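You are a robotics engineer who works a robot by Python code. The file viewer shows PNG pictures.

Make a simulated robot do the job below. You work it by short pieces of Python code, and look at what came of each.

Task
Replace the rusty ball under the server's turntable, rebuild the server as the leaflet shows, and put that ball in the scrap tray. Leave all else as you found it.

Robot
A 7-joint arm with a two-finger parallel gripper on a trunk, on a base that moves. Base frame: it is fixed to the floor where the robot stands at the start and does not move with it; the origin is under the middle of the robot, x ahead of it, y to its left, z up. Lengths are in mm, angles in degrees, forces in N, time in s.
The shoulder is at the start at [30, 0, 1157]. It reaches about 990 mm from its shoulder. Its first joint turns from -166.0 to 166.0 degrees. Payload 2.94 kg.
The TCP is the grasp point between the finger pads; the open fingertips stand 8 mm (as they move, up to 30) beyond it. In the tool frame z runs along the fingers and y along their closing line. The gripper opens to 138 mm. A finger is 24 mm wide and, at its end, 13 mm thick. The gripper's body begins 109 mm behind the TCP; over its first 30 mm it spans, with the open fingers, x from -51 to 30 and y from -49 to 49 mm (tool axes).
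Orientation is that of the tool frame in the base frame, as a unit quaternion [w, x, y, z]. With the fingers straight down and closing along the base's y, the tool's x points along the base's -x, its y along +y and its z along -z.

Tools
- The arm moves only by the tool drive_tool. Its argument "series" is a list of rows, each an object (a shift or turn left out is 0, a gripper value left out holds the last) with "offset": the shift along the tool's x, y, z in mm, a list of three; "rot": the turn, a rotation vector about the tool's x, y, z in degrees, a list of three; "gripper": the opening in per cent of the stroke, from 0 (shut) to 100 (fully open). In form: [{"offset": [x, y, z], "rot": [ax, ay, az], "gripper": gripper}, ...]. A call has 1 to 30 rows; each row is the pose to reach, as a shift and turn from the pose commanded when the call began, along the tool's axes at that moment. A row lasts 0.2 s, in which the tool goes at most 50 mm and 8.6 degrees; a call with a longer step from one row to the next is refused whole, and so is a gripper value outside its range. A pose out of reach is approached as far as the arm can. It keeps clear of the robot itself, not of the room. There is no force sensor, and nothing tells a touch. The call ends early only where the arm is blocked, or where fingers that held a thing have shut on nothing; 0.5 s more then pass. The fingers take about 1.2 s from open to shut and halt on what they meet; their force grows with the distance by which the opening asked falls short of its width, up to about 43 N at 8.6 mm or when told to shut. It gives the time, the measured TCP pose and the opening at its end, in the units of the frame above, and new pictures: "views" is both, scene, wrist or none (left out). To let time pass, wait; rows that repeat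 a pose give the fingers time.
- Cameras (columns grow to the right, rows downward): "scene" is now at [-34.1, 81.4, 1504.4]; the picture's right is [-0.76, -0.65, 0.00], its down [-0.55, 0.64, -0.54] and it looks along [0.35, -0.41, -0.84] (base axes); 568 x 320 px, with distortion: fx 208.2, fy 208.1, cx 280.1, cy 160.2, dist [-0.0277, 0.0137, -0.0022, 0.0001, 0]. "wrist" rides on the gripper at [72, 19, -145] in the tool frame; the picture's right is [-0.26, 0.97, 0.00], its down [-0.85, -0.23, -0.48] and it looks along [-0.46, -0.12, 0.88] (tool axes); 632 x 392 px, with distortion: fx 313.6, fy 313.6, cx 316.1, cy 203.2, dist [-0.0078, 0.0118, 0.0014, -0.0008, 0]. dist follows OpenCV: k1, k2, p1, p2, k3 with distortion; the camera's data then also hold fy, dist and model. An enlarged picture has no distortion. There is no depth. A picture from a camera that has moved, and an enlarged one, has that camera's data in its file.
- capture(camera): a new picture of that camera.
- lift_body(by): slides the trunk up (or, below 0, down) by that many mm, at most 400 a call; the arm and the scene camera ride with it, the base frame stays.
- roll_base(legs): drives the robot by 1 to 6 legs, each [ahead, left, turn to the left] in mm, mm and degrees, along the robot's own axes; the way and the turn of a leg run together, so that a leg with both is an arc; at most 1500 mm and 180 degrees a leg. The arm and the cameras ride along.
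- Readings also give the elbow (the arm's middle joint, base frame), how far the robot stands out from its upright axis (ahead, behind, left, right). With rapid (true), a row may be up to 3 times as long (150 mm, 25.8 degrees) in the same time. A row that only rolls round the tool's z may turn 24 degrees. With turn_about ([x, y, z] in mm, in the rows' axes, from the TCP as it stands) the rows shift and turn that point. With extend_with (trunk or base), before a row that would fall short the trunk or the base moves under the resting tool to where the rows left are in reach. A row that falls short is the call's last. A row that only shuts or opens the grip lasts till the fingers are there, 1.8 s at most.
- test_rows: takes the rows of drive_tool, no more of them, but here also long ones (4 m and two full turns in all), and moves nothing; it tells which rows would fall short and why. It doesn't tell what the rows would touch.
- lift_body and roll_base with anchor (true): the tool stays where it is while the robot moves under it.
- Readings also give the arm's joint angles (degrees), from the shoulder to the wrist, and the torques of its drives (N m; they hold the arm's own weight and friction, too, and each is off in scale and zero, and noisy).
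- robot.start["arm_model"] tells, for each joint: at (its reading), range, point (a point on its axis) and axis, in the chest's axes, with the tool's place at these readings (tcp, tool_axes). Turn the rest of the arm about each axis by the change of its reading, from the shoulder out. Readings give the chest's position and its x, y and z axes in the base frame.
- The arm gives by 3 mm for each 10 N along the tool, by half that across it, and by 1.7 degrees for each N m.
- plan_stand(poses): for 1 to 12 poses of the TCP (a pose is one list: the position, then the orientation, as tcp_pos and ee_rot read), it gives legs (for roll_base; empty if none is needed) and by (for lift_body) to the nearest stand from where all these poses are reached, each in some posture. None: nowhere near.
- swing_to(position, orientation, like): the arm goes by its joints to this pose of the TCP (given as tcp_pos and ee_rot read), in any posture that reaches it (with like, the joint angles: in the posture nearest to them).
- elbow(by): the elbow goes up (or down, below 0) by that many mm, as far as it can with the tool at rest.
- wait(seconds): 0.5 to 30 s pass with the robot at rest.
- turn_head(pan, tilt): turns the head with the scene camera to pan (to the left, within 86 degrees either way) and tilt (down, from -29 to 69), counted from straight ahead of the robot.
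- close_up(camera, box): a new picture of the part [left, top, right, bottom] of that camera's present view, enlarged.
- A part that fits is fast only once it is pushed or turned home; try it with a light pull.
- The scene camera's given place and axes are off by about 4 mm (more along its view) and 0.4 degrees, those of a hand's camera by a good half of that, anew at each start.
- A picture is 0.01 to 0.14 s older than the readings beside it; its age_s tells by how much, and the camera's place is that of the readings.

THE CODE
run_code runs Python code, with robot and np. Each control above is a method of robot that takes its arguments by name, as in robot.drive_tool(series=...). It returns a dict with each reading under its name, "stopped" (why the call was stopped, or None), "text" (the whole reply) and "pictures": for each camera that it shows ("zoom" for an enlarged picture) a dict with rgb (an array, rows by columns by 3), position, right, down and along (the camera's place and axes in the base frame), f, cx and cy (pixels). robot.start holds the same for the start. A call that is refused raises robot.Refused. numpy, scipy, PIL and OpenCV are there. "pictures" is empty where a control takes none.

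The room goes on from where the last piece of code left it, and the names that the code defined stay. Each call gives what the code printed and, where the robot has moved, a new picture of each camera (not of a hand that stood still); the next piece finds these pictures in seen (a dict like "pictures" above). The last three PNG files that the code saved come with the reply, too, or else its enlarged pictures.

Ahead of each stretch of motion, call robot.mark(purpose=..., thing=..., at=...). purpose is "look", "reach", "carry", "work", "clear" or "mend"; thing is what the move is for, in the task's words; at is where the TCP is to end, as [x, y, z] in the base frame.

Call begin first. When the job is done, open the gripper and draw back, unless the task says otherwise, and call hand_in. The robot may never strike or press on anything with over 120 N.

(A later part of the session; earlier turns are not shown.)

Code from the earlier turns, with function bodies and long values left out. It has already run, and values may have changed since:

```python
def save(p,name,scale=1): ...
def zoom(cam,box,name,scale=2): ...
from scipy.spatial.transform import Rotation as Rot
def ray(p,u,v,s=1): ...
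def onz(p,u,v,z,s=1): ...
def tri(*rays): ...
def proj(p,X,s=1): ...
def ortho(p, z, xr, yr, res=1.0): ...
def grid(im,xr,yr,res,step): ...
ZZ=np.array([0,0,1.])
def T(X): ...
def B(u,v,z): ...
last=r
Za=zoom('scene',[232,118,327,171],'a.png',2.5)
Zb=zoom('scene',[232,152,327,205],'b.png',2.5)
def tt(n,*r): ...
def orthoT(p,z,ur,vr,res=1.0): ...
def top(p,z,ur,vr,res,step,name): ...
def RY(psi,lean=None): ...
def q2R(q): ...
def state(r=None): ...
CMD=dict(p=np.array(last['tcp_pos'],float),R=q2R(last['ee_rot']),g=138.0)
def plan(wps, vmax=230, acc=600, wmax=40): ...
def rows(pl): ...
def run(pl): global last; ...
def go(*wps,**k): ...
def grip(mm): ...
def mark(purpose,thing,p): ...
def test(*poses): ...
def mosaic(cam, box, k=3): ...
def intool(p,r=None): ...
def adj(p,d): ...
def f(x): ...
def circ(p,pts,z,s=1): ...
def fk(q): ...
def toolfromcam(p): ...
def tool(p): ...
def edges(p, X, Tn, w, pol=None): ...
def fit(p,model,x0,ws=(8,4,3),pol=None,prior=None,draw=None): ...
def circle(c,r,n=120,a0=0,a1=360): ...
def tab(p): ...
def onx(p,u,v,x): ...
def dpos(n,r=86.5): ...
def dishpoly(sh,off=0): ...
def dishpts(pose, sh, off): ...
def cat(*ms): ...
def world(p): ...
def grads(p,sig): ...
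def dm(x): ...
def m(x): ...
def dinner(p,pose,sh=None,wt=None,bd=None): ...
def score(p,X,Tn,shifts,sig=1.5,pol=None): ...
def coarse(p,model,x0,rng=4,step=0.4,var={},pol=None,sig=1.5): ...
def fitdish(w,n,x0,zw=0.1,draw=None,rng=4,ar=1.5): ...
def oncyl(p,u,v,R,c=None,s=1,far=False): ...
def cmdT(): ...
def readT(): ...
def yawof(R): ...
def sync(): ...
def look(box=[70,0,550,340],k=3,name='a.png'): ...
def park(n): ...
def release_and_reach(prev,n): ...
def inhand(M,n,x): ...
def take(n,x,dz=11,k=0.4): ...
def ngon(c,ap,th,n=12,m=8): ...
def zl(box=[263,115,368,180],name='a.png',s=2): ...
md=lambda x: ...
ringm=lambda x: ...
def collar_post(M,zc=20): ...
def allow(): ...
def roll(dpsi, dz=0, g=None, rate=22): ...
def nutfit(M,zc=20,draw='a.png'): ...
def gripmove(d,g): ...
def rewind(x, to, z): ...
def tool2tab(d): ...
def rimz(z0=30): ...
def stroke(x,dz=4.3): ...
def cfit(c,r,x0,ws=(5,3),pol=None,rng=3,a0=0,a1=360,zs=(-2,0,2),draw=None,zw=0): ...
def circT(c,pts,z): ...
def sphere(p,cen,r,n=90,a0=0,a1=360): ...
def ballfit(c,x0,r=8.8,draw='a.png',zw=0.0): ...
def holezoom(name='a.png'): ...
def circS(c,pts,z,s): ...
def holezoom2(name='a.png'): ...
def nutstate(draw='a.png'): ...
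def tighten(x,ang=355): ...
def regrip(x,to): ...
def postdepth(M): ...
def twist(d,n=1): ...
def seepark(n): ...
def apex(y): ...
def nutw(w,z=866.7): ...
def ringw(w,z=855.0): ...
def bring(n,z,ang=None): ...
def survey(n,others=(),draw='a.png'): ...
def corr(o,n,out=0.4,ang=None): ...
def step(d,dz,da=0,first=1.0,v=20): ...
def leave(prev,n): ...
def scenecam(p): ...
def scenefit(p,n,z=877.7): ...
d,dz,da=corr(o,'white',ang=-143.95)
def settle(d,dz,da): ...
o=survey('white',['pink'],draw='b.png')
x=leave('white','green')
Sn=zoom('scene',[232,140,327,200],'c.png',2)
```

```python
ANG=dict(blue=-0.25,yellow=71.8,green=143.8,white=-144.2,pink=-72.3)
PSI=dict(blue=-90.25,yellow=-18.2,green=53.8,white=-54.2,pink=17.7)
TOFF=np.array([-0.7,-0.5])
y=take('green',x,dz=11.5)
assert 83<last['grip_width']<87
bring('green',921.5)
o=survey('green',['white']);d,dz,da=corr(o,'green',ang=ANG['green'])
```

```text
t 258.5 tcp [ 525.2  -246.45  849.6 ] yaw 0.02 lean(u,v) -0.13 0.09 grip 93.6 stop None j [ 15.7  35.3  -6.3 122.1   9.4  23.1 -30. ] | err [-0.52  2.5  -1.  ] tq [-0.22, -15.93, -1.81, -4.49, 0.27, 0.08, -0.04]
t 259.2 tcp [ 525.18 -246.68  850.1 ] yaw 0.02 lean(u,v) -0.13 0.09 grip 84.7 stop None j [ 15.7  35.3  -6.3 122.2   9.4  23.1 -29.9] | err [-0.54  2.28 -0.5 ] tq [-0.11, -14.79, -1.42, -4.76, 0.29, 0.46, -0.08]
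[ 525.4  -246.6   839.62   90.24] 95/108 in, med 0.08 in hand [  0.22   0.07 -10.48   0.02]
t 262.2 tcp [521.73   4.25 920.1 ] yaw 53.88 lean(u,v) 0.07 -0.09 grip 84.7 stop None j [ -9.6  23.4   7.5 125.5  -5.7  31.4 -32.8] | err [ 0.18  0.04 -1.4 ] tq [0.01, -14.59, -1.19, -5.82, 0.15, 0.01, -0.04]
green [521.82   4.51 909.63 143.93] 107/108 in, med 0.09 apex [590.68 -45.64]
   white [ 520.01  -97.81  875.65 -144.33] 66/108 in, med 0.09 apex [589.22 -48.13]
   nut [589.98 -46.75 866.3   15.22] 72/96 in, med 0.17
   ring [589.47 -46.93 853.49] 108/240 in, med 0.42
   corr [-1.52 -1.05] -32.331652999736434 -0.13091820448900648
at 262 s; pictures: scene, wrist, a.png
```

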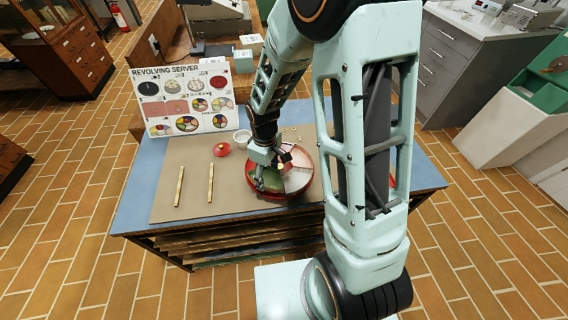

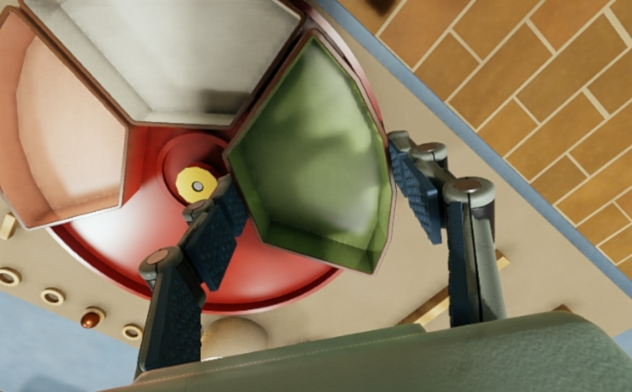

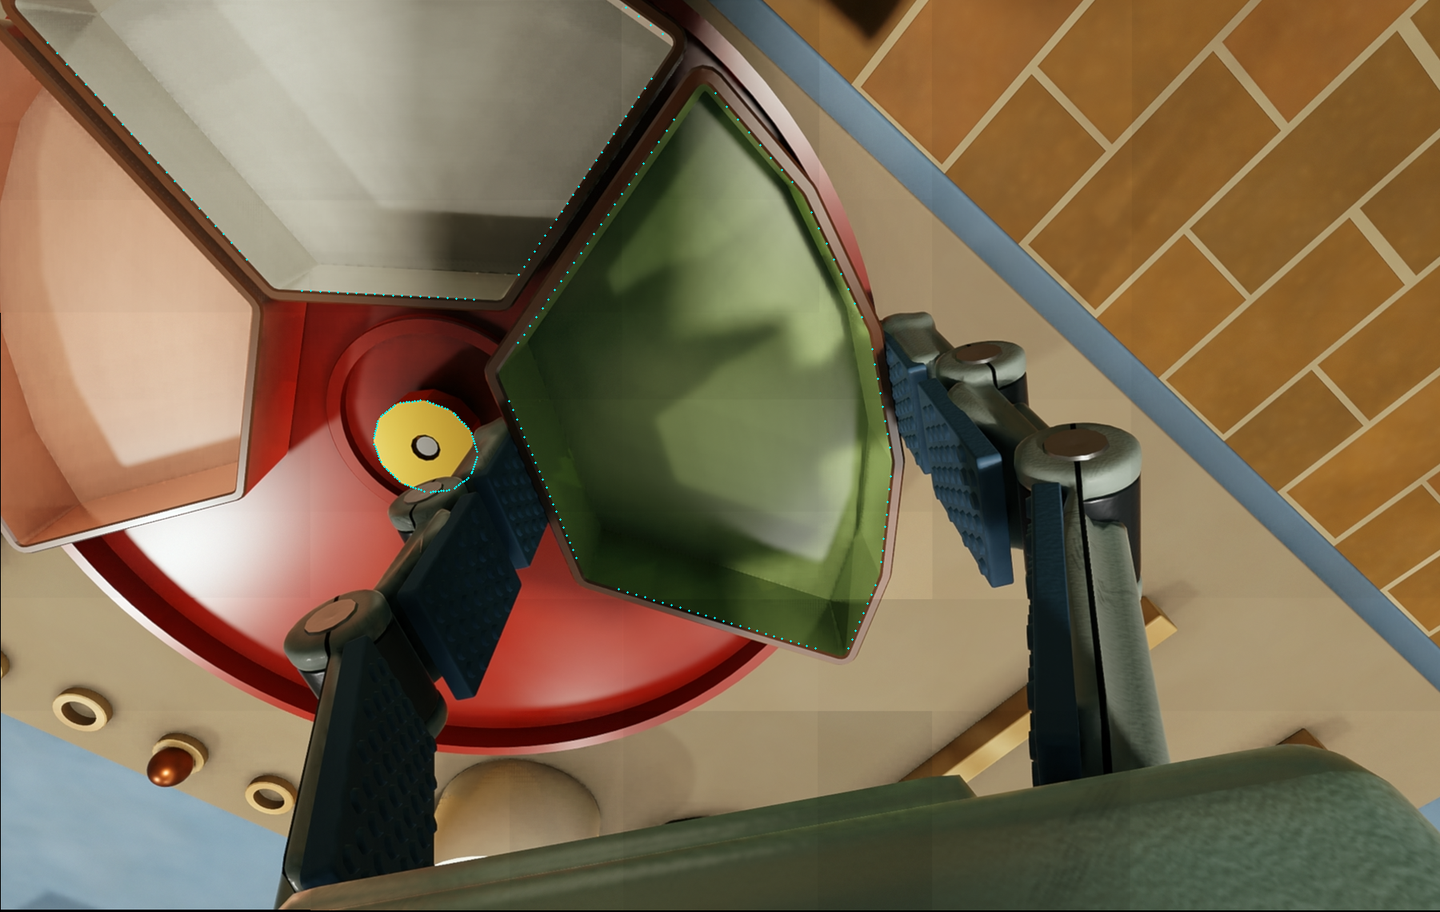

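```python
def lower(n,others,o):
    d,dz,da=corr(o,n,ang=ANG[n]);assert np.linalg.norm(d)<4
    step(0.8*d,dz+12.5,da*0.8,v=30)
    o=survey(n,others);d,dz,da=corr(o,n,ang=ANG[n]);assert np.linalg.norm(d)<3 and -15.5<dz<-9
    step(0.8*d,dz+0.3,da*0.8,v=18)
    o=survey(n,others);return o,corr(o,n,ang=ANG[n])
o,(d,dz,da)=lower('green',['white'],o)
```

```text
corr [-1.52 -1.05] -32.331652999736434 -0.13091820448900648
t 263.3 tcp [521.94   3.69 902.  ] yaw 53.77 lean(u,v) 0.00 0.00 grip 84.7 stop None j [-10.   26.    7.  126.   -6.4  28.3 -32.2] | err [1.61 0.33 0.33] tq [-0.32, -14.89, -1.31, -5.56, 0.16, 0.1, -0.03]
green [522.01   3.96 891.6  143.92] 108/108 in, med 0.10 apex [590.87 -46.21]
   white [ 521.61  -97.83  875.82 -144.29] 62/108 in, med 0.11 apex [590.78 -48.1 ]
   nut [591.01 -46.62 867.03  15.05] 72/96 in, med 0.11
   ring [591.05 -46.96 853.34] 116/240 in, med 0.47
   corr [-0.4  -0.45] -13.56785729199737 -0.1227417210828321
t 264.4 tcp [521.4    3.16 888.5 ] yaw 53.77 lean(u,v) 0.00 0.00 grip 84.7 stop None j [-10.3  27.8   6.5 126.3  -6.9  26.2 -31.8] | err [1.39 0.15 0.1 ] tq [0.18, -15.12, -1.19, -5.65, 0.22, 0.06, -0.04]
green [521.46   3.4  878.02 143.97] 108/108 in, med 0.09 apex [590.36 -46.7 ]
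   white [ 521.58  -97.62  876.41 -144.06] 60/108 in, med 0.24 apex [590.56 -47.61]
   nut [591.56 -46.57 866.53  15.01] 76/96 in, med 0.23
   ring [591.36 -46.8  853.16] 117/240 in, med 0.37
   corr [0.58 0.21] -0.48890289099620077 -0.17482450162947316
at 264 s; pictures: scene, wrist, a.png
```

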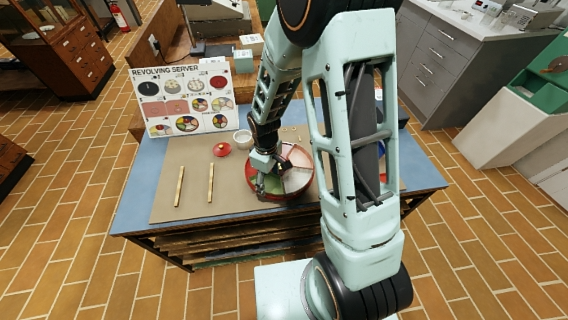

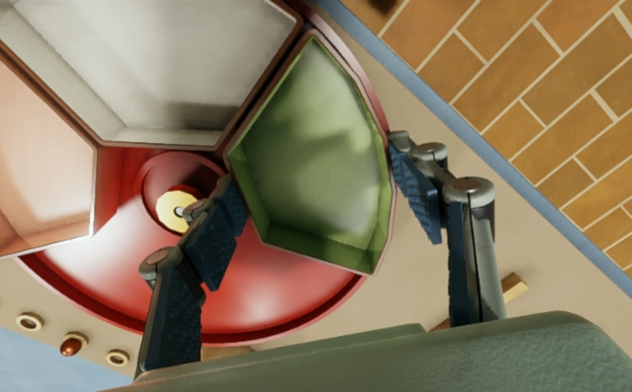

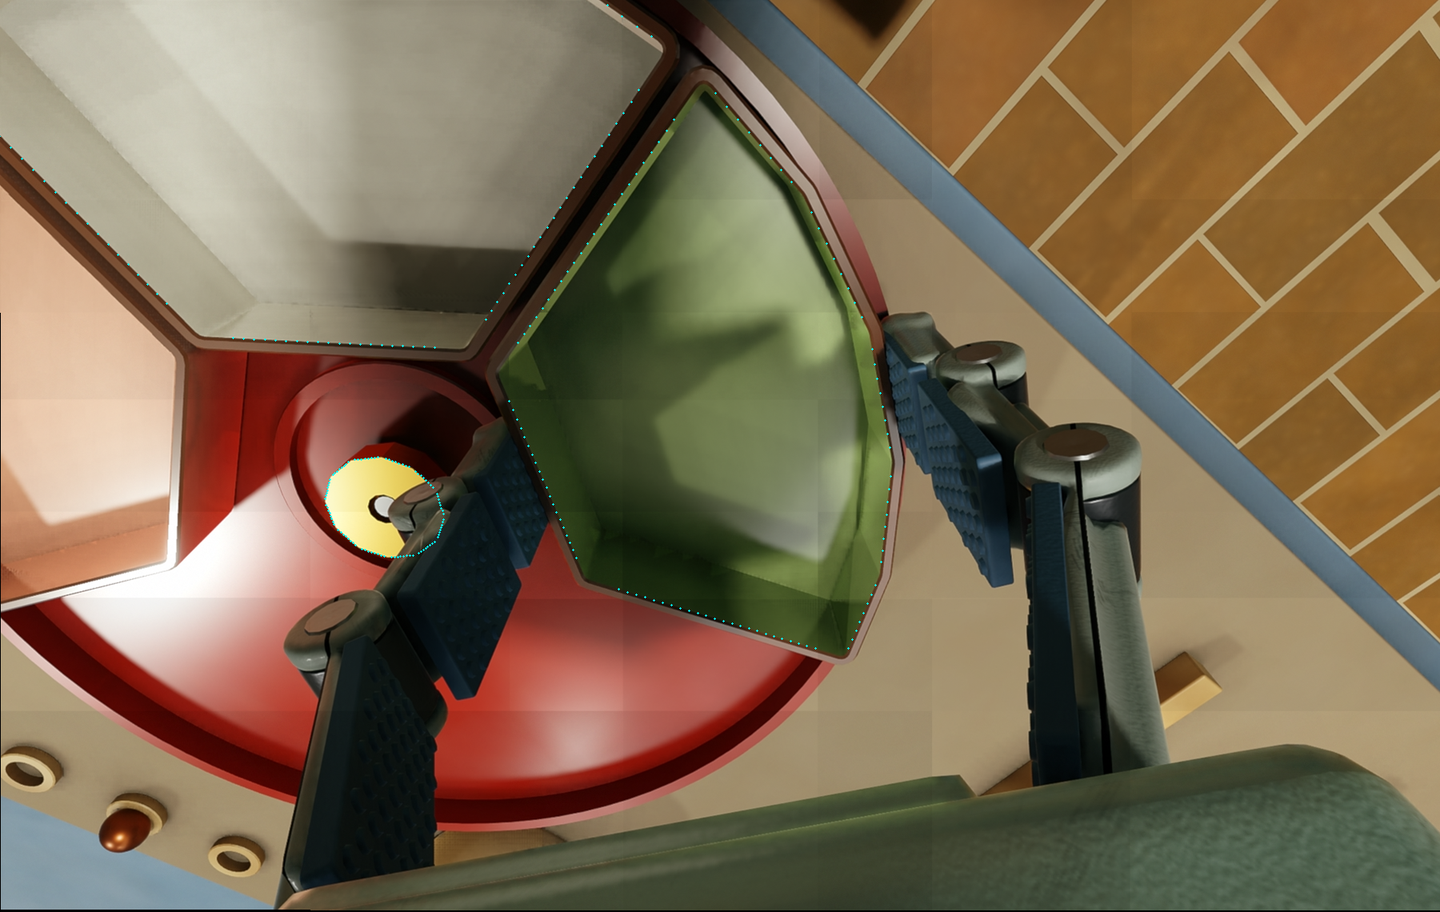

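```python
run([(CMD['p']-ZZ*0.9,CMD['R'],CMD['g'])])
x=leave('green','yellow')
Sn=zoom('scene',[232,140,327,200],'c.png',2)
for n in('pink','white','green'): print(n,'first',scenefit(Za if n=='pink' else Zb,n)[:2],'\n   now',scenefit(Sn,n)[:2])
```

```text
t 264.8 tcp [521.49   3.2  888.1 ] yaw 53.77 lean(u,v) 0.09 0.07 grip 84.7 stop None j [-10.3  27.9   6.5 126.3  -6.9  26.1 -31.8] | err [1.48 0.19 0.6 ] tq [-0.03, -13.1, -1.41, -5.18, 0.11, 0.04, -0.03]
t 265.4 tcp [520.08   2.12 887.4 ] yaw 53.77 lean(u,v) 0.00 0.00 grip 94.4 stop None j [-10.3  28.1   6.5 126.3  -7.   25.9 -31.8] | err [ 0.07 -0.89 -0.1 ] tq [0.4, -14.41, -1.07, -5.29, 0.21, 0.06, -0.07]
t 268.9 tcp [ 747.57 -360.01  872.7 ] yaw 0.02 lean(u,v) -0.08 0.45 grip 94.4 stop None j [ 20.6  61.8  -5.7  59.8   6.3  58.8 -27. ] | err [2.57 1.99 0.7 ] tq [0.16, -24.0, -1.92, -8.08, 0.25, 0.03, -0.08]
[ 745.94 -361.69  840.43   90.33] 108/108 in, med 0.05
pink first (array([ 617.95, -127.35,  877.7 ,  -72.19]), '61/108 in, med 0.11') 
   now (array([ 616.72, -128.41,  877.7 ,  -72.41]), '60/108 in, med 0.12')
white first (array([ 522.26,  -96.28,  877.73, -143.76]), '94/108 in, med 0.37') 
   now (array([ 520.68,  -96.65,  877.73, -144.19]), '108/108 in, med 0.41')
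green first (array([523.11,   4.1 , 877.73, 143.35]), '103/108 in, med 0.44') 
   now (array([521.74,   4.56, 877.72, 143.12]), '107/108 in, med 0.47')
at 269 s; pictures: scene, wrist, a.png, c.png
```

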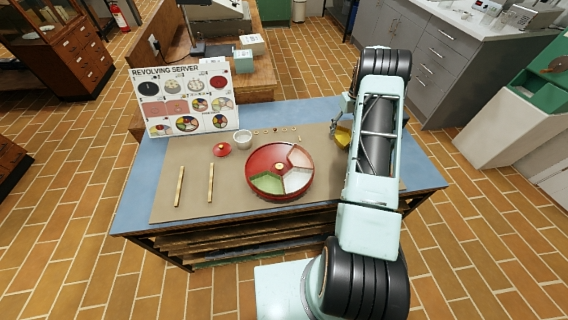

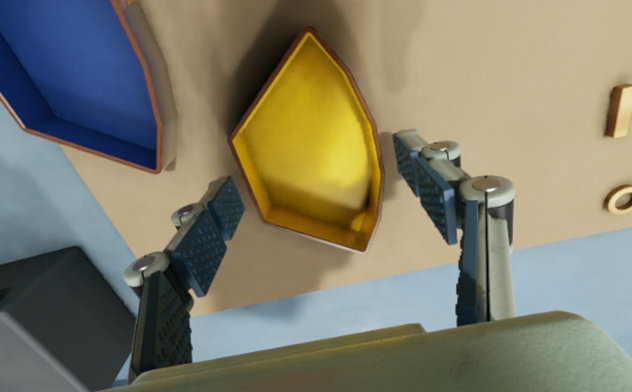

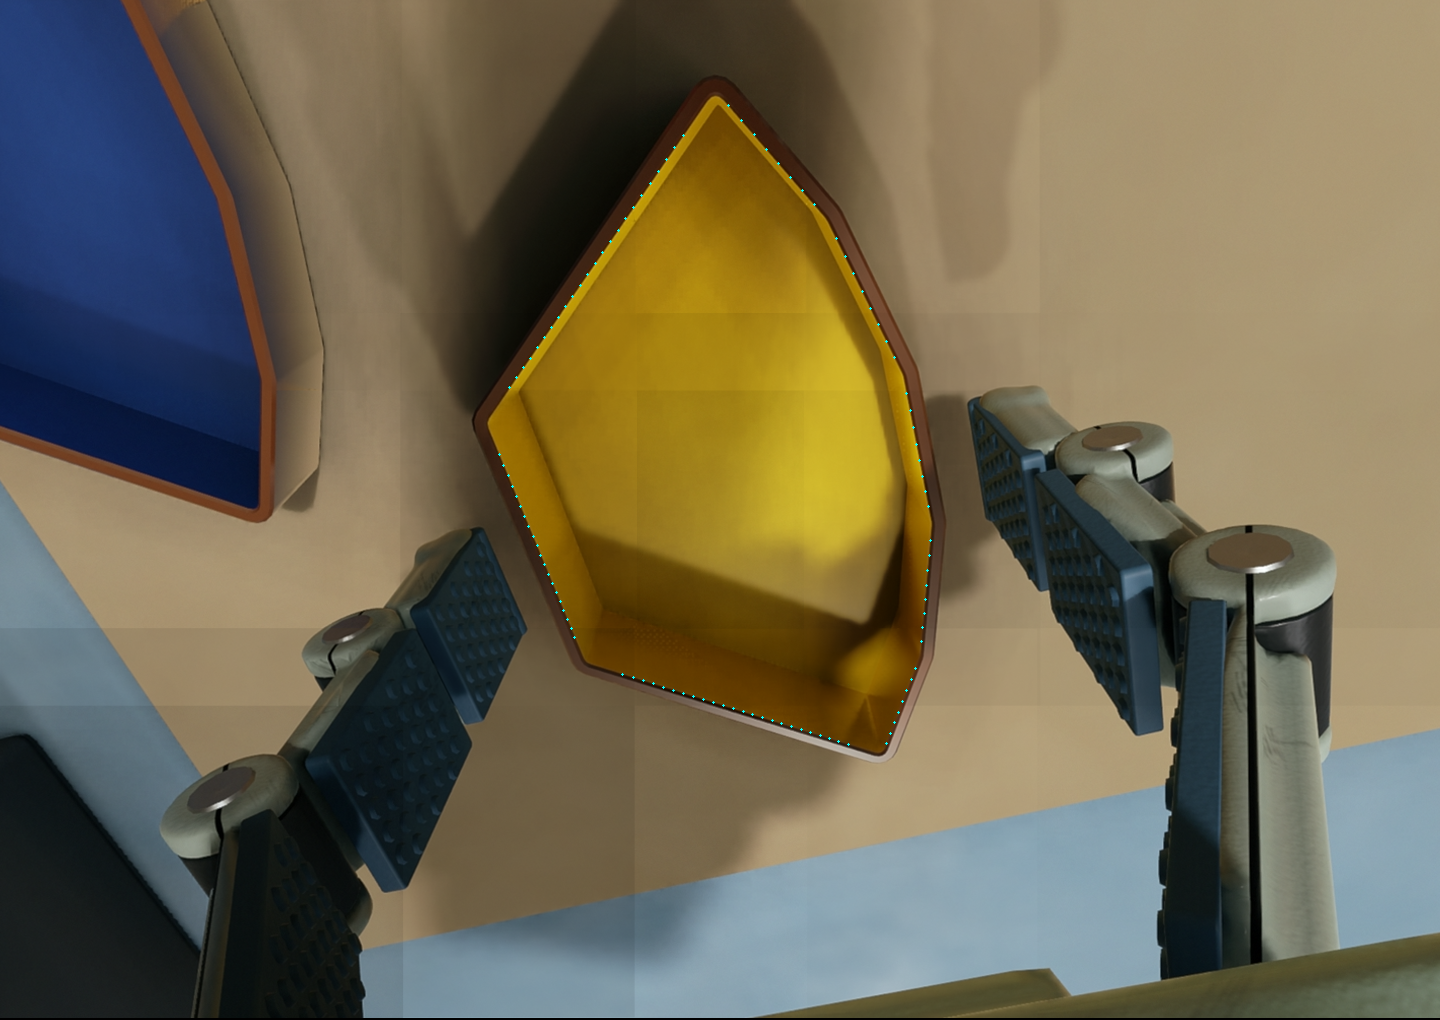

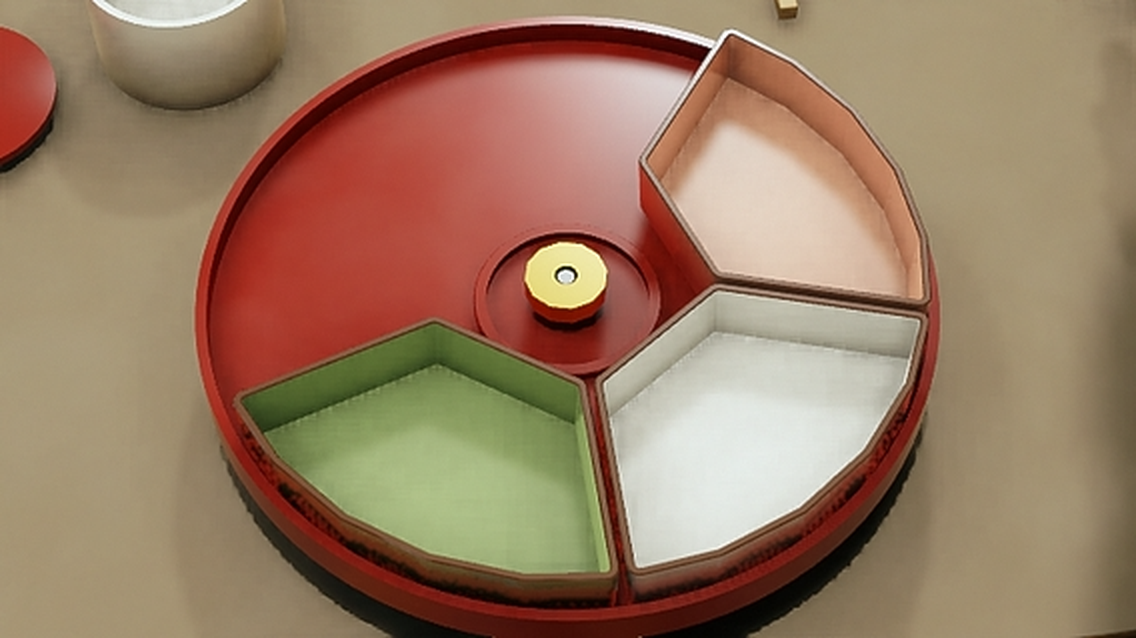

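```python
y=take('yellow',x,dz=11.5)
assert 83<last['grip_width']<87
bring('yellow',921.5)
o=survey('yellow',['green','pink'],draw='b.png')
o,(d,dz,da)=lower('yellow',['green','pink'],o)
```

```text
t 269.9 tcp [ 744.93 -359.84  851.4 ] yaw 0.02 lean(u,v) -0.08 0.45 grip 94.4 stop None j [ 20.8  63.6  -5.6  59.9   6.4  56.9 -27.1] | err [ 0.02  2.65 -0.25] tq [-0.29, -23.71, -2.06, -8.5, 0.21, 0.15, -0.05]
t 270.7 tcp [ 744.95 -360.16  851.9 ] yaw 0.61 lean(u,v) -0.02 0.11 grip 85.6 stop None j [ 20.8  63.5  -5.5  59.9   6.2  56.9 -27.5] | err [0.04 2.34 0.25] tq [-0.12, -22.75, -1.3, -7.62, 0.53, 0.37, -0.06]
[ 744.35 -360.01  839.71   90.23] 108/108 in, med 0.09 in hand [ -0.6    0.15 -12.19  -0.39]
t 274.1 tcp [617.29  35.47 921.6 ] yaw -18.01 lean(u,v) -0.12 0.23 grip 85.6 stop None j [-24.1  34.5  -9.8 105.1   8.9  41.2  27. ] | err [-0.18  0.47  0.1 ] tq [0.55, -17.79, -2.18, -7.07, 0.28, 0.07, -0.04]
yellow [616.67  35.83 909.17  71.65] 108/108 in, med 0.12 apex [589.84 -45.02]
   green [520.71   4.12 875.34 143.84] 67/108 in, med 0.08 apex [589.49 -46.15]
   pink [ 616.   -122.21  881.7   -72.43] 55/108 in, med 0.19 apex [590.29 -40.99]
   nut [591.5  -44.98 865.73  15.06] 69/96 in, med 0.08
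   ring [591.07 -44.73 854.02] 101/240 in, med 0.56
   corr [1.   0.37] -32.44431064462708 0.1543062672958797
t 275.2 tcp [616.43  34.93 901.1 ] yaw -18.01 lean(u,v) -0.23 0.22 grip 85.6 stop None j [-23.8  36.9  -9.3 105.1   9.4  38.9  26.7] | err [-1.84 -0.38 -0.46] tq [0.54, -19.0, -2.13, -6.77, 0.32, 0.13, -0.09]
yellow [615.8   35.29 888.68  71.65] 108/108 in, med 0.12 apex [588.99 -45.58]
   green [518.73   2.57 875.21 143.83] 61/108 in, med 0.09 apex [587.5  -47.71]
   pink [ 614.23 -126.62  878.1   -72.33] 55/108 in, med 0.16 apex [588.37 -45.45]
   nut [589.51 -46.5  865.47  14.95] 70/96 in, med 0.05
   ring [589.07 -46.44 853.4 ] 124/240 in, med 0.56
   corr [-0.13 -0.69] -12.2136100096576 0.14895631726142256
t 276.3 tcp [616.96  35.77 889.5 ] yaw -18.01 lean(u,v) -0.01 0.23 grip 85.6 stop None j [-23.5  38.1  -9.1 105.3   9.6  37.3  26.4] | err [-1.2   1.03 -0.14] tq [0.36, -17.6, -2.4, -6.71, 0.23, 0.32, -0.11]
yellow [616.39  36.12 877.22  71.72] 108/108 in, med 0.09 apex [589.66 -44.77]
   green [521.86   4.08 875.05 145.09] 33/108 in, med 0.67 apex [591.72 -44.67]
   pink [ 614.31 -123.95  878.45  -72.01] 55/108 in, med 0.19 apex [588.01 -42.92]
   nut [589.41 -44.47 865.66  15.08] 72/96 in, med 0.05
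   ring [588.91 -44.83 852.97] 126/240 in, med 0.58
   corr [-0.85  0.29] -0.560447927933069 0.0845550228463594
at 276 s; pictures: scene, wrist, b.png, a.png
```

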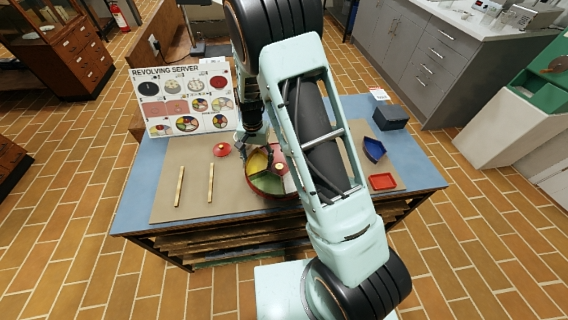

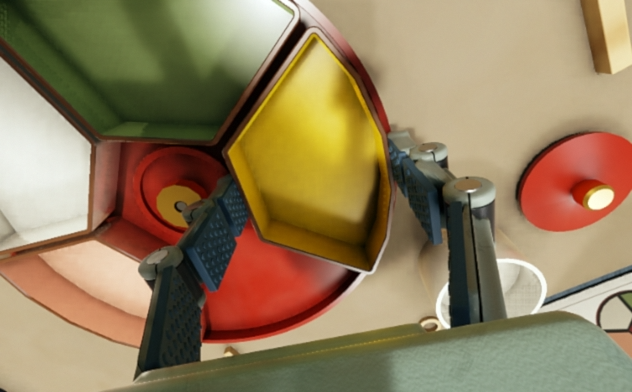

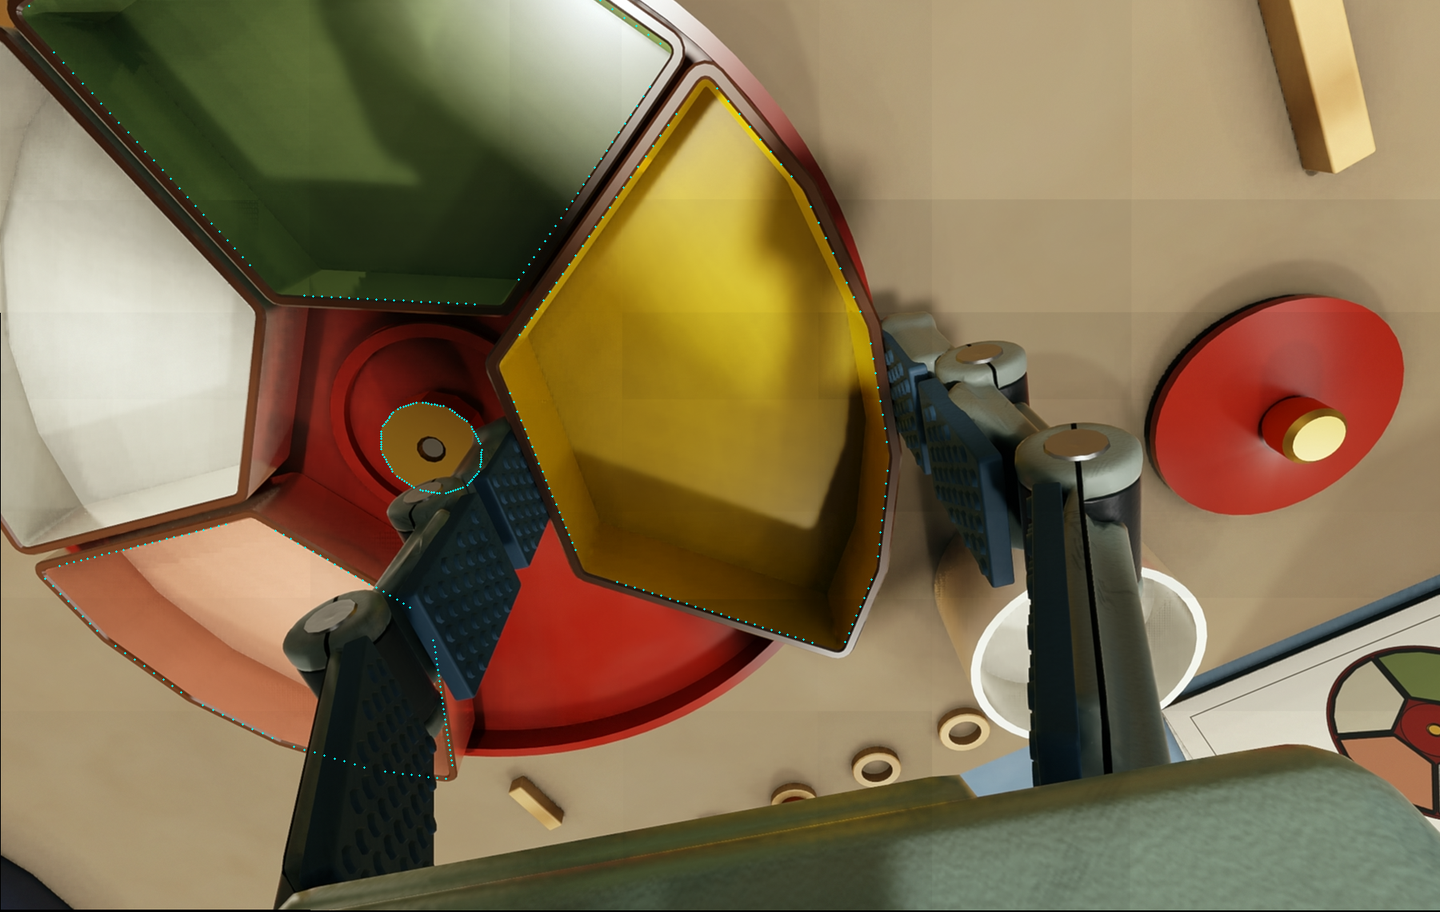

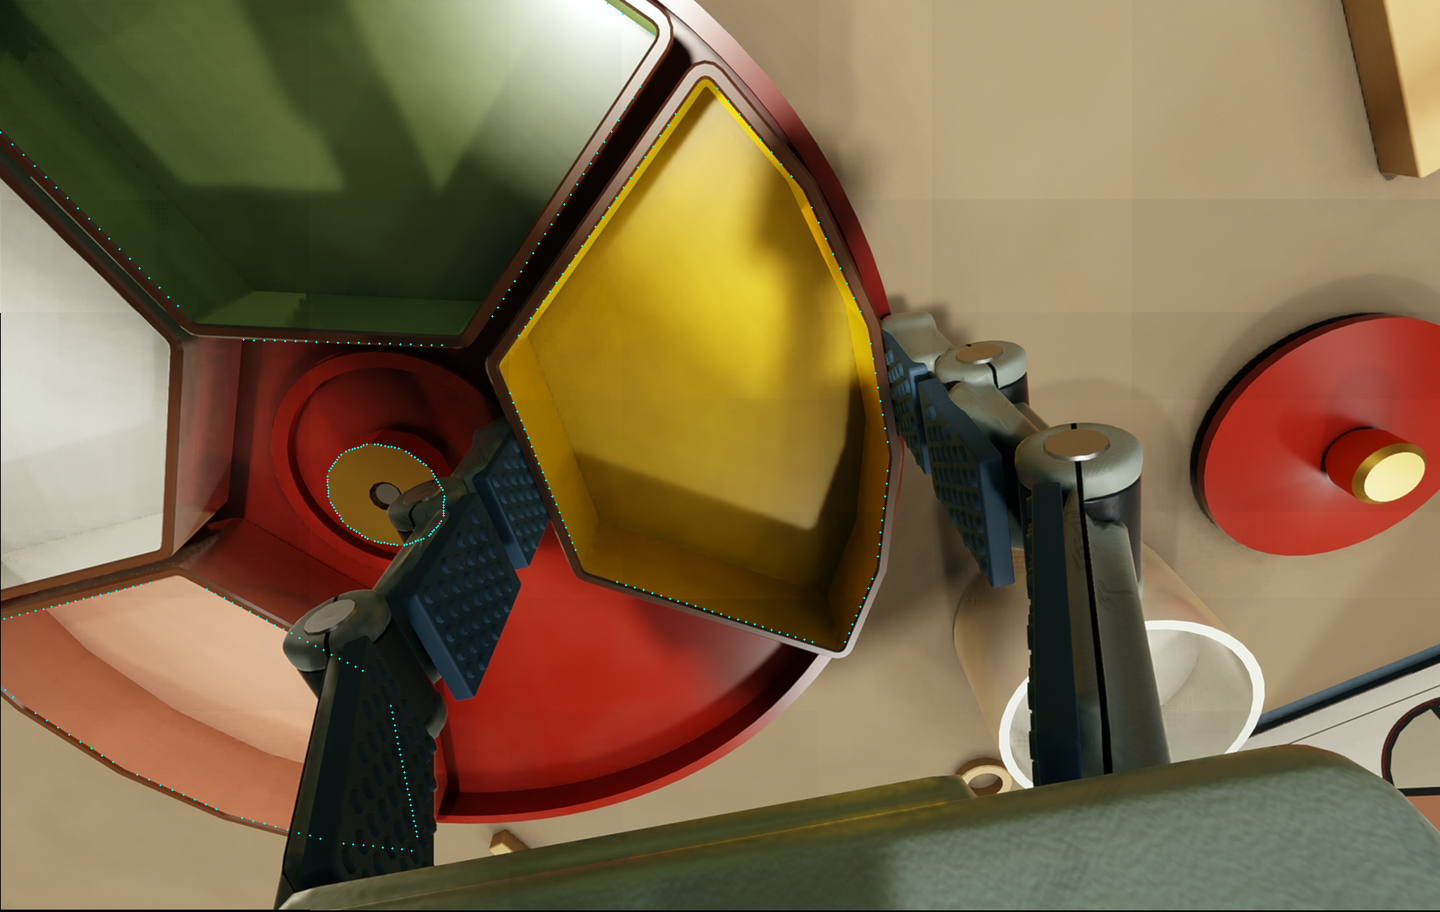

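```python
settle([-1.2,0.45],-0.9,0.1)
o=survey('yellow',['green'],draw='b.png');corr(o,'yellow',ang=ANG['yellow'])
x=leave('yellow','blue')
Sn=zoom('scene',[232,135,327,200],'c.png',2)
for n in('pink','white','green','yellow'): print(n,'first',scenefit(Za if n in('pink','yellow') else Zb,n)[:2],'\n   now',scenefit(Sn,n)[:2])
```

```text
t 277.0 tcp [616.09  34.69 889.5 ] yaw -17.90 lean(u,v) 0.11 0.12 grip 85.6 stop None j [-23.6  37.9  -9.1 105.7   9.6  37.   26.5] | err [-0.87 -0.51  0.76] tq [0.21, -18.0, -2.37, -6.05, 0.27, 0.32, -0.05]
yellow [615.51  35.01 877.23  71.66] 108/108 in, med 0.09 apex [588.71 -45.86]
   green [522.1    2.73 875.44 145.21] 35/108 in, med 0.65 apex [592.06 -45.88]
   nut [589.69 -45.74 865.94  15.23] 75/96 in, med 0.05
   ring [589.17 -46.64 852.62] 130/240 in, med 0.40
   corr [ 0.3  -0.14] -0.28566025614486534 0.13526984717987034
t 277.6 tcp [616.43  35.47 889.1 ] yaw -17.90 lean(u,v) 0.11 0.12 grip 93.6 stop None j [-23.6  38.   -9.1 105.7   9.6  36.9  26.5] | err [-0.53  0.27  0.36] tq [0.89, -17.1, -1.74, -6.68, 0.33, 0.19, -0.11]
t 281.5 tcp [ 646.39 -475.65  870.4 ] yaw 0.27 lean(u,v) -0.29 0.30 grip 93.6 stop None j [ 33.   57.4  -6.9  69.3   7.3  54.  -41.6] | err [-3.61 -2.65 -1.6 ] tq [-0.39, -23.03, -2.45, -7.72, 0.25, 0.0, -0.01]
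[ 649.46 -472.66  839.68   89.37] 108/108 in, med 0.15
pink first (array([ 617.95, -127.35,  877.7 ,  -72.19]), '61/108 in, med 0.11') 
   now (array([ 615.22, -127.05,  877.71,  -71.27]), '73/108 in, med 0.34')
white first (array([ 522.26,  -96.28,  877.73, -143.76]), '94/108 in, med 0.37') 
   now (array([ 521.1 ,  -97.13,  877.72, -143.71]), '108/108 in, med 0.42')
green first (array([523.11,   4.1 , 877.73, 143.35]), '103/108 in, med 0.44') 
   now (array([521.25,   4.07, 877.72, 143.61]), '104/108 in, med 0.34')
yellow first (array([620.2 ,  35.47, 877.71,  71.96]), '69/108 in, med 0.12') 
   now (array([618.05,  35.9 , 877.73,  71.57]), '100/108 in, med 0.56')
at 281 s; pictures: scene, wrist, b.png, a.png, c.png
```

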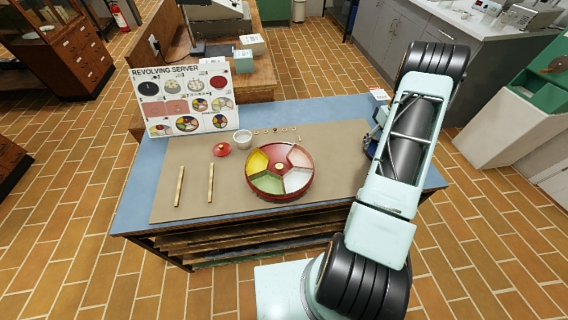

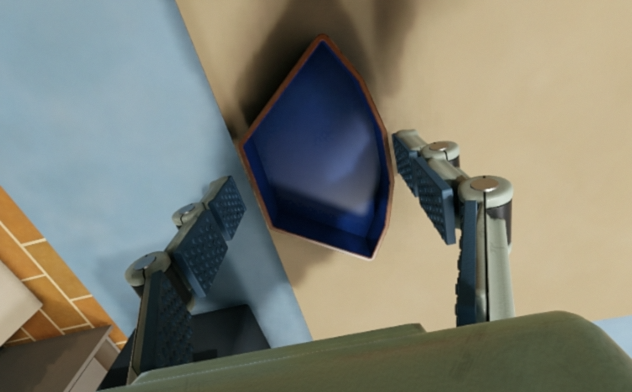

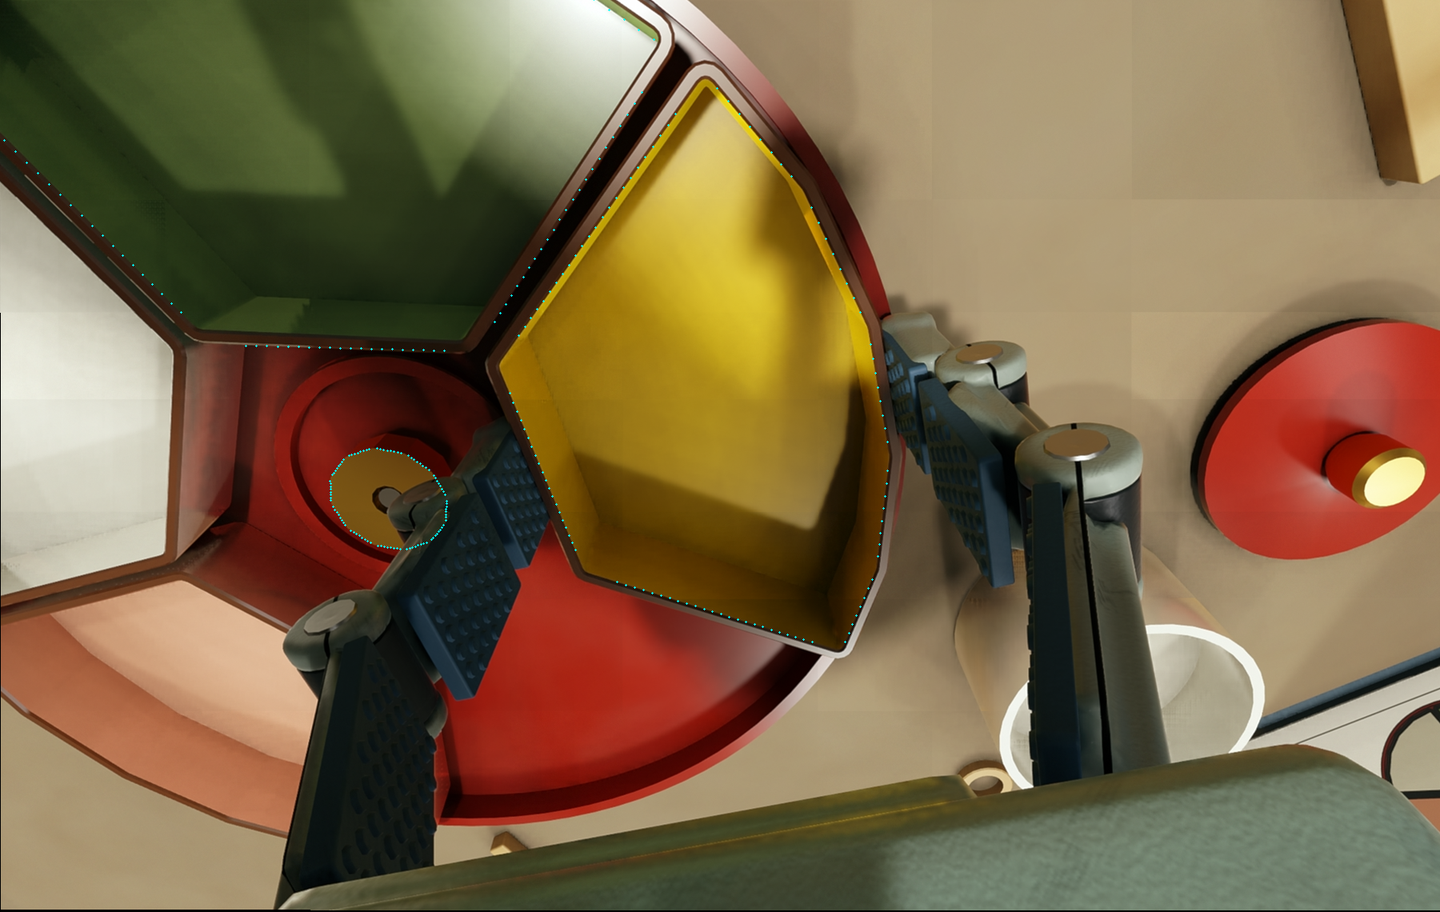

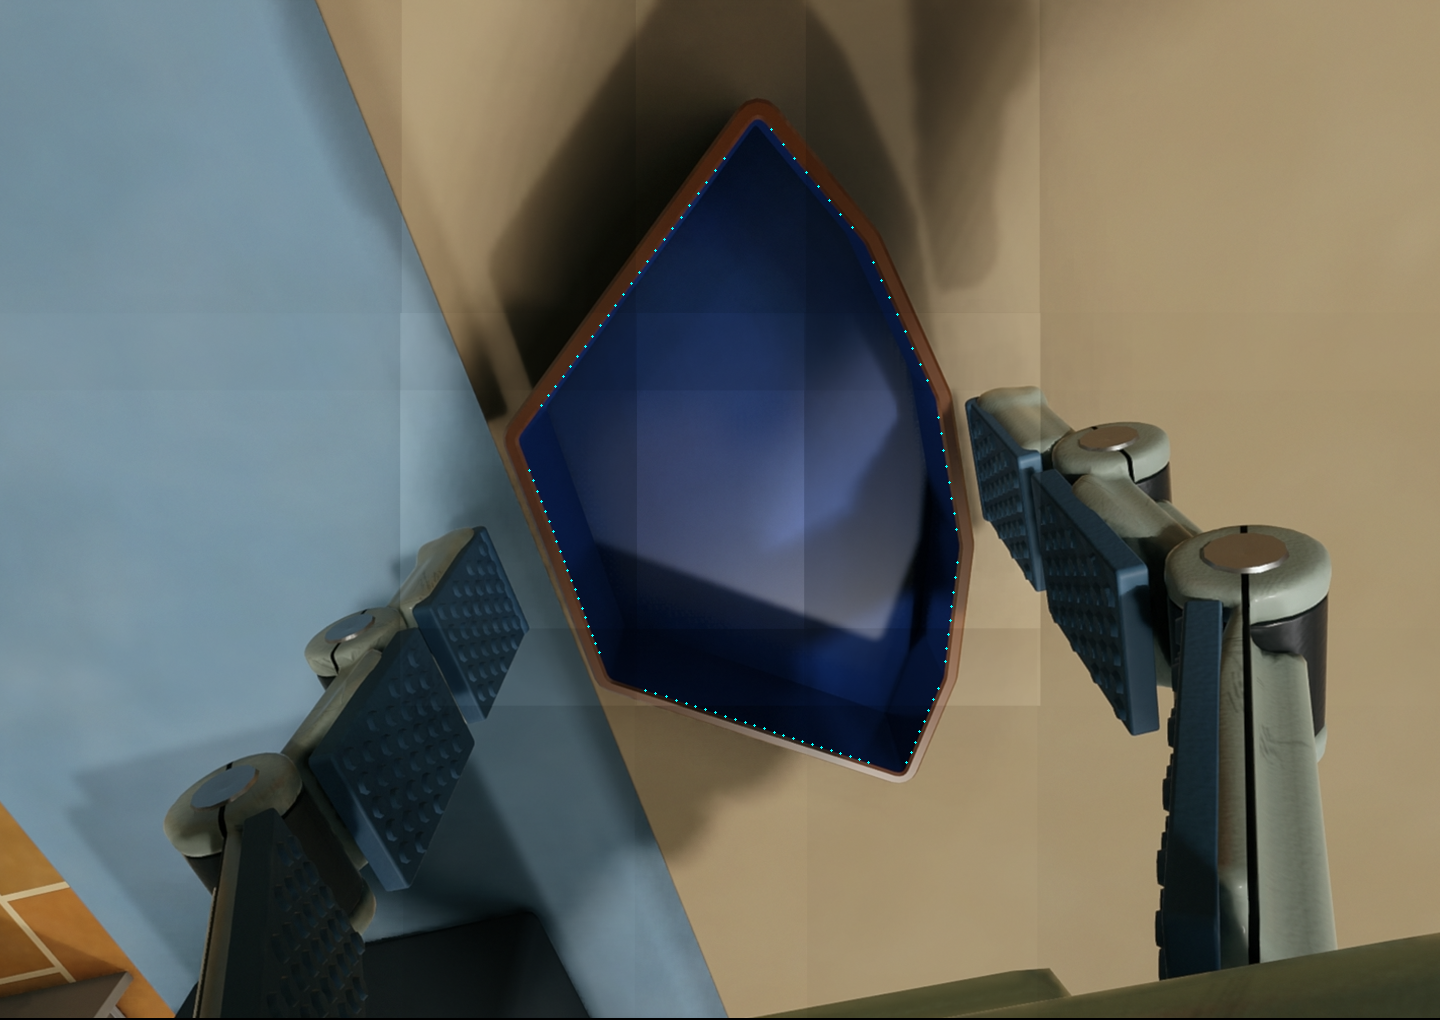

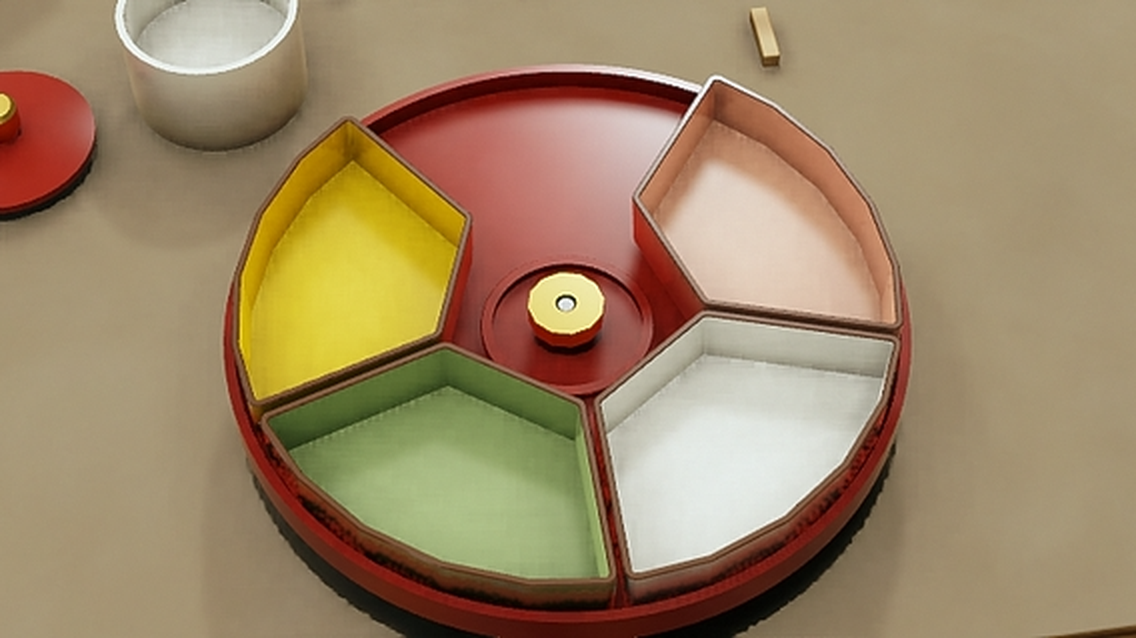

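```python
ANG=dict(blue=-0.05,yellow=71.7,green=144.3,white=-143.7,pink=-71.85);PSI['blue']=-90.05
y=take('blue',x,dz=11.5)
assert 83<last['grip_width']<87
bring('blue',921.5)
o=survey('blue',['yellow','pink','green']);d,dz,da=corr(o,'blue',ang=ANG['blue'])
```

```text
t 282.6 tcp [ 649.39 -471.18  850.9 ] yaw -0.90 lean(u,v) -0.17 0.32 grip 93.6 stop None j [ 32.6  59.2  -6.9  69.4   7.7  52.2 -40.4] | err [-1.52  0.42 -0.92] tq [0.5, -23.23, -2.26, -7.34, 0.23, 0.07, -0.07]
t 283.3 tcp [ 649.34 -471.62  851.4 ] yaw -0.90 lean(u,v) -0.15 0.21 grip 85.8 stop None j [ 32.6  59.2  -6.9  69.4   7.7  52.1 -40.3] | err [-1.57 -0.02 -0.42] tq [-0.69, -22.61, -1.97, -6.95, 0.3, 0.12, -0.06]
[ 650.56 -471.52  839.63   89.48] 108/108 in, med 0.15 in hand [  1.22   0.12 -11.77   0.21]
t 287.1 tcp [678.07 -45.85 921.2 ] yaw -89.94 lean(u,v) -0.06 0.32 grip 85.8 stop None j [-25.2  42.2 -26.7  95.4  24.4  48.3  77.6] | err [ 1.68  0.63 -0.3 ] tq [0.03, -18.81, -4.02, -7.59, 0.29, 0.12, -0.01]
blue [678.18 -47.09 909.31   0.33] 91/108 in, med 0.38 apex [592.99 -47.58]
   yellow [617.83  36.41 874.96  71.59] 68/108 in, med 0.09 apex [590.92 -44.42]
   pink [ 620.63 -124.71  879.09  -71.59] 50/108 in, med 0.23 apex [593.72 -43.88]
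   green [522.57   4.82 875.87 144.17] 67/108 in, med 0.12 apex [591.64 -45.05]
   nut [593.95 -44.41 865.97  15.04] 68/96 in, med 0.16
   ring [593.96 -44.88 854.23] 92/240 in, med 0.60
   corr [1.02 2.13] -32.34033386263923 -0.3763976736811401
at 287 s; pictures: scene, wrist, a.png
```

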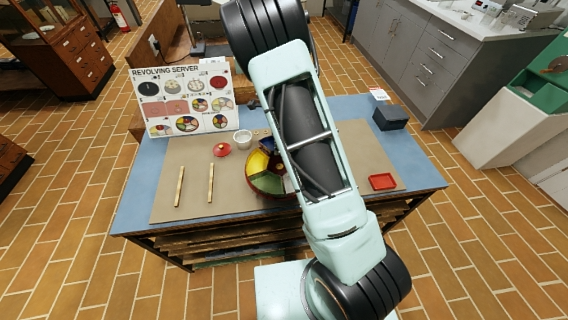

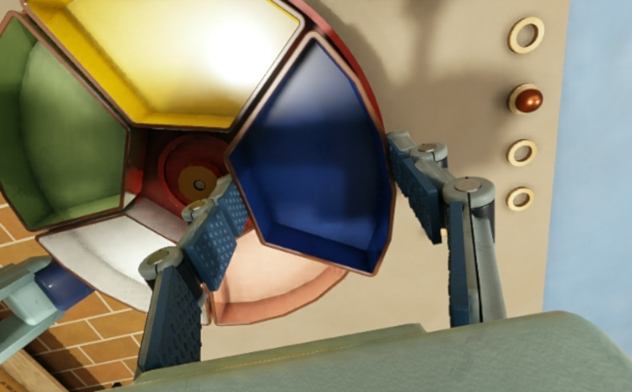

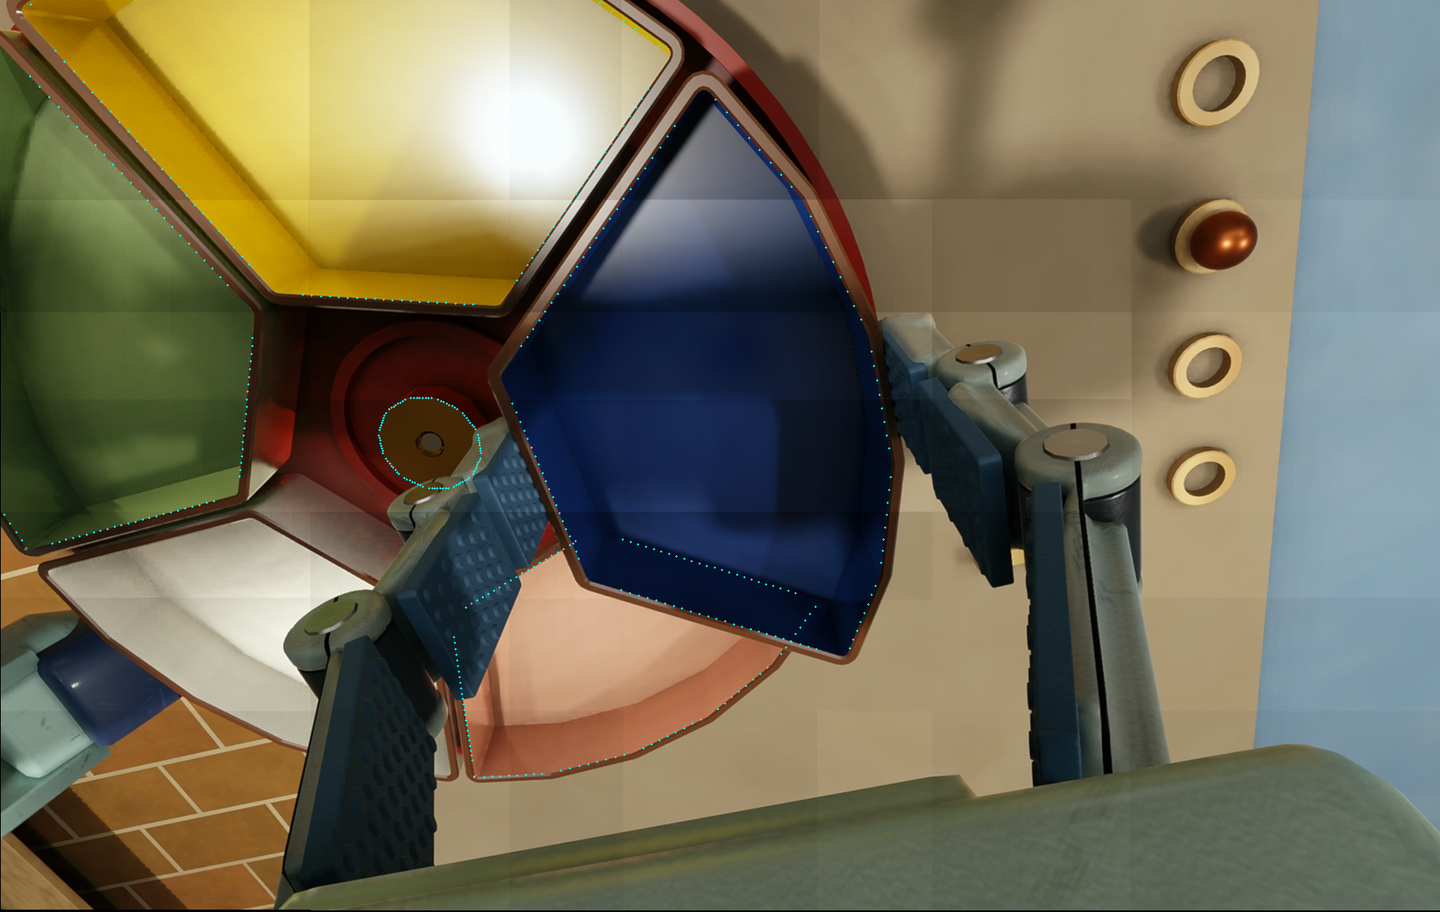

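```python
settle([1.0,2.5],-2.0,-0.35)
o=survey('blue',['yellow','pink']);d,dz,da=corr(o,'blue',ang=ANG['blue'])
def gaps(o):
    w=world(o['M']);zt_=o['nut'][2]+11.2;b=o['blue'];res=[]
    for n,sg in(('yellow',1),('pink',-1)):
        y,_=fitdish(w,n,[*o[n][:2],zt_,o[n][3]],zw=30,rng=3,ar=0.5)
        for r in(55,125):
            pa=apex(y)+r*np.array([np.cos(np.radians(y[3]-36*sg)),np.sin(np.radians(y[3]-36*sg))]);a=np.radians(b[3]+36*sg)
            res.append((pa-apex(b))@np.array([-np.sin(a),np.cos(a)])*sg+2.4)
    print('   gaps yellow in/out, pink in/out',np.array(res));return res
g=gaps(o)
```

```text
t 288.0 tcp [678.33 -43.18 918.3 ] yaw -90.35 lean(u,v) -0.09 0.48 grip 85.8 stop None j [-25.5  42.7 -26.7  95.1  24.7  48.1  78.2] | err [ 0.94  0.8  -1.2 ] tq [0.96, -19.1, -4.41, -7.18, 0.33, -0.02, -0.09]
blue [678.4  -44.44 906.45  -0.06] 92/108 in, med 0.37 apex [593.21 -44.35]
   yellow [617.96  36.05 875.78  71.74] 64/108 in, med 0.22 apex [591.26 -44.85]
   pink [ 620.06 -125.53  878.56  -71.47] 51/108 in, med 0.14 apex [592.99 -44.75]
   nut [593.24 -45.21 865.17  15.12] 70/96 in, med 0.06
   ring [592.42 -45.88 852.17] 101/240 in, med 0.45
   corr [-0.33 -1.43] -30.27576873153805 0.010313670887256876
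   gaps yellow in/out, pink in/out [2.94 2.7  5.09 4.86]
at 288 s; pictures: scene, wrist, a.png
```

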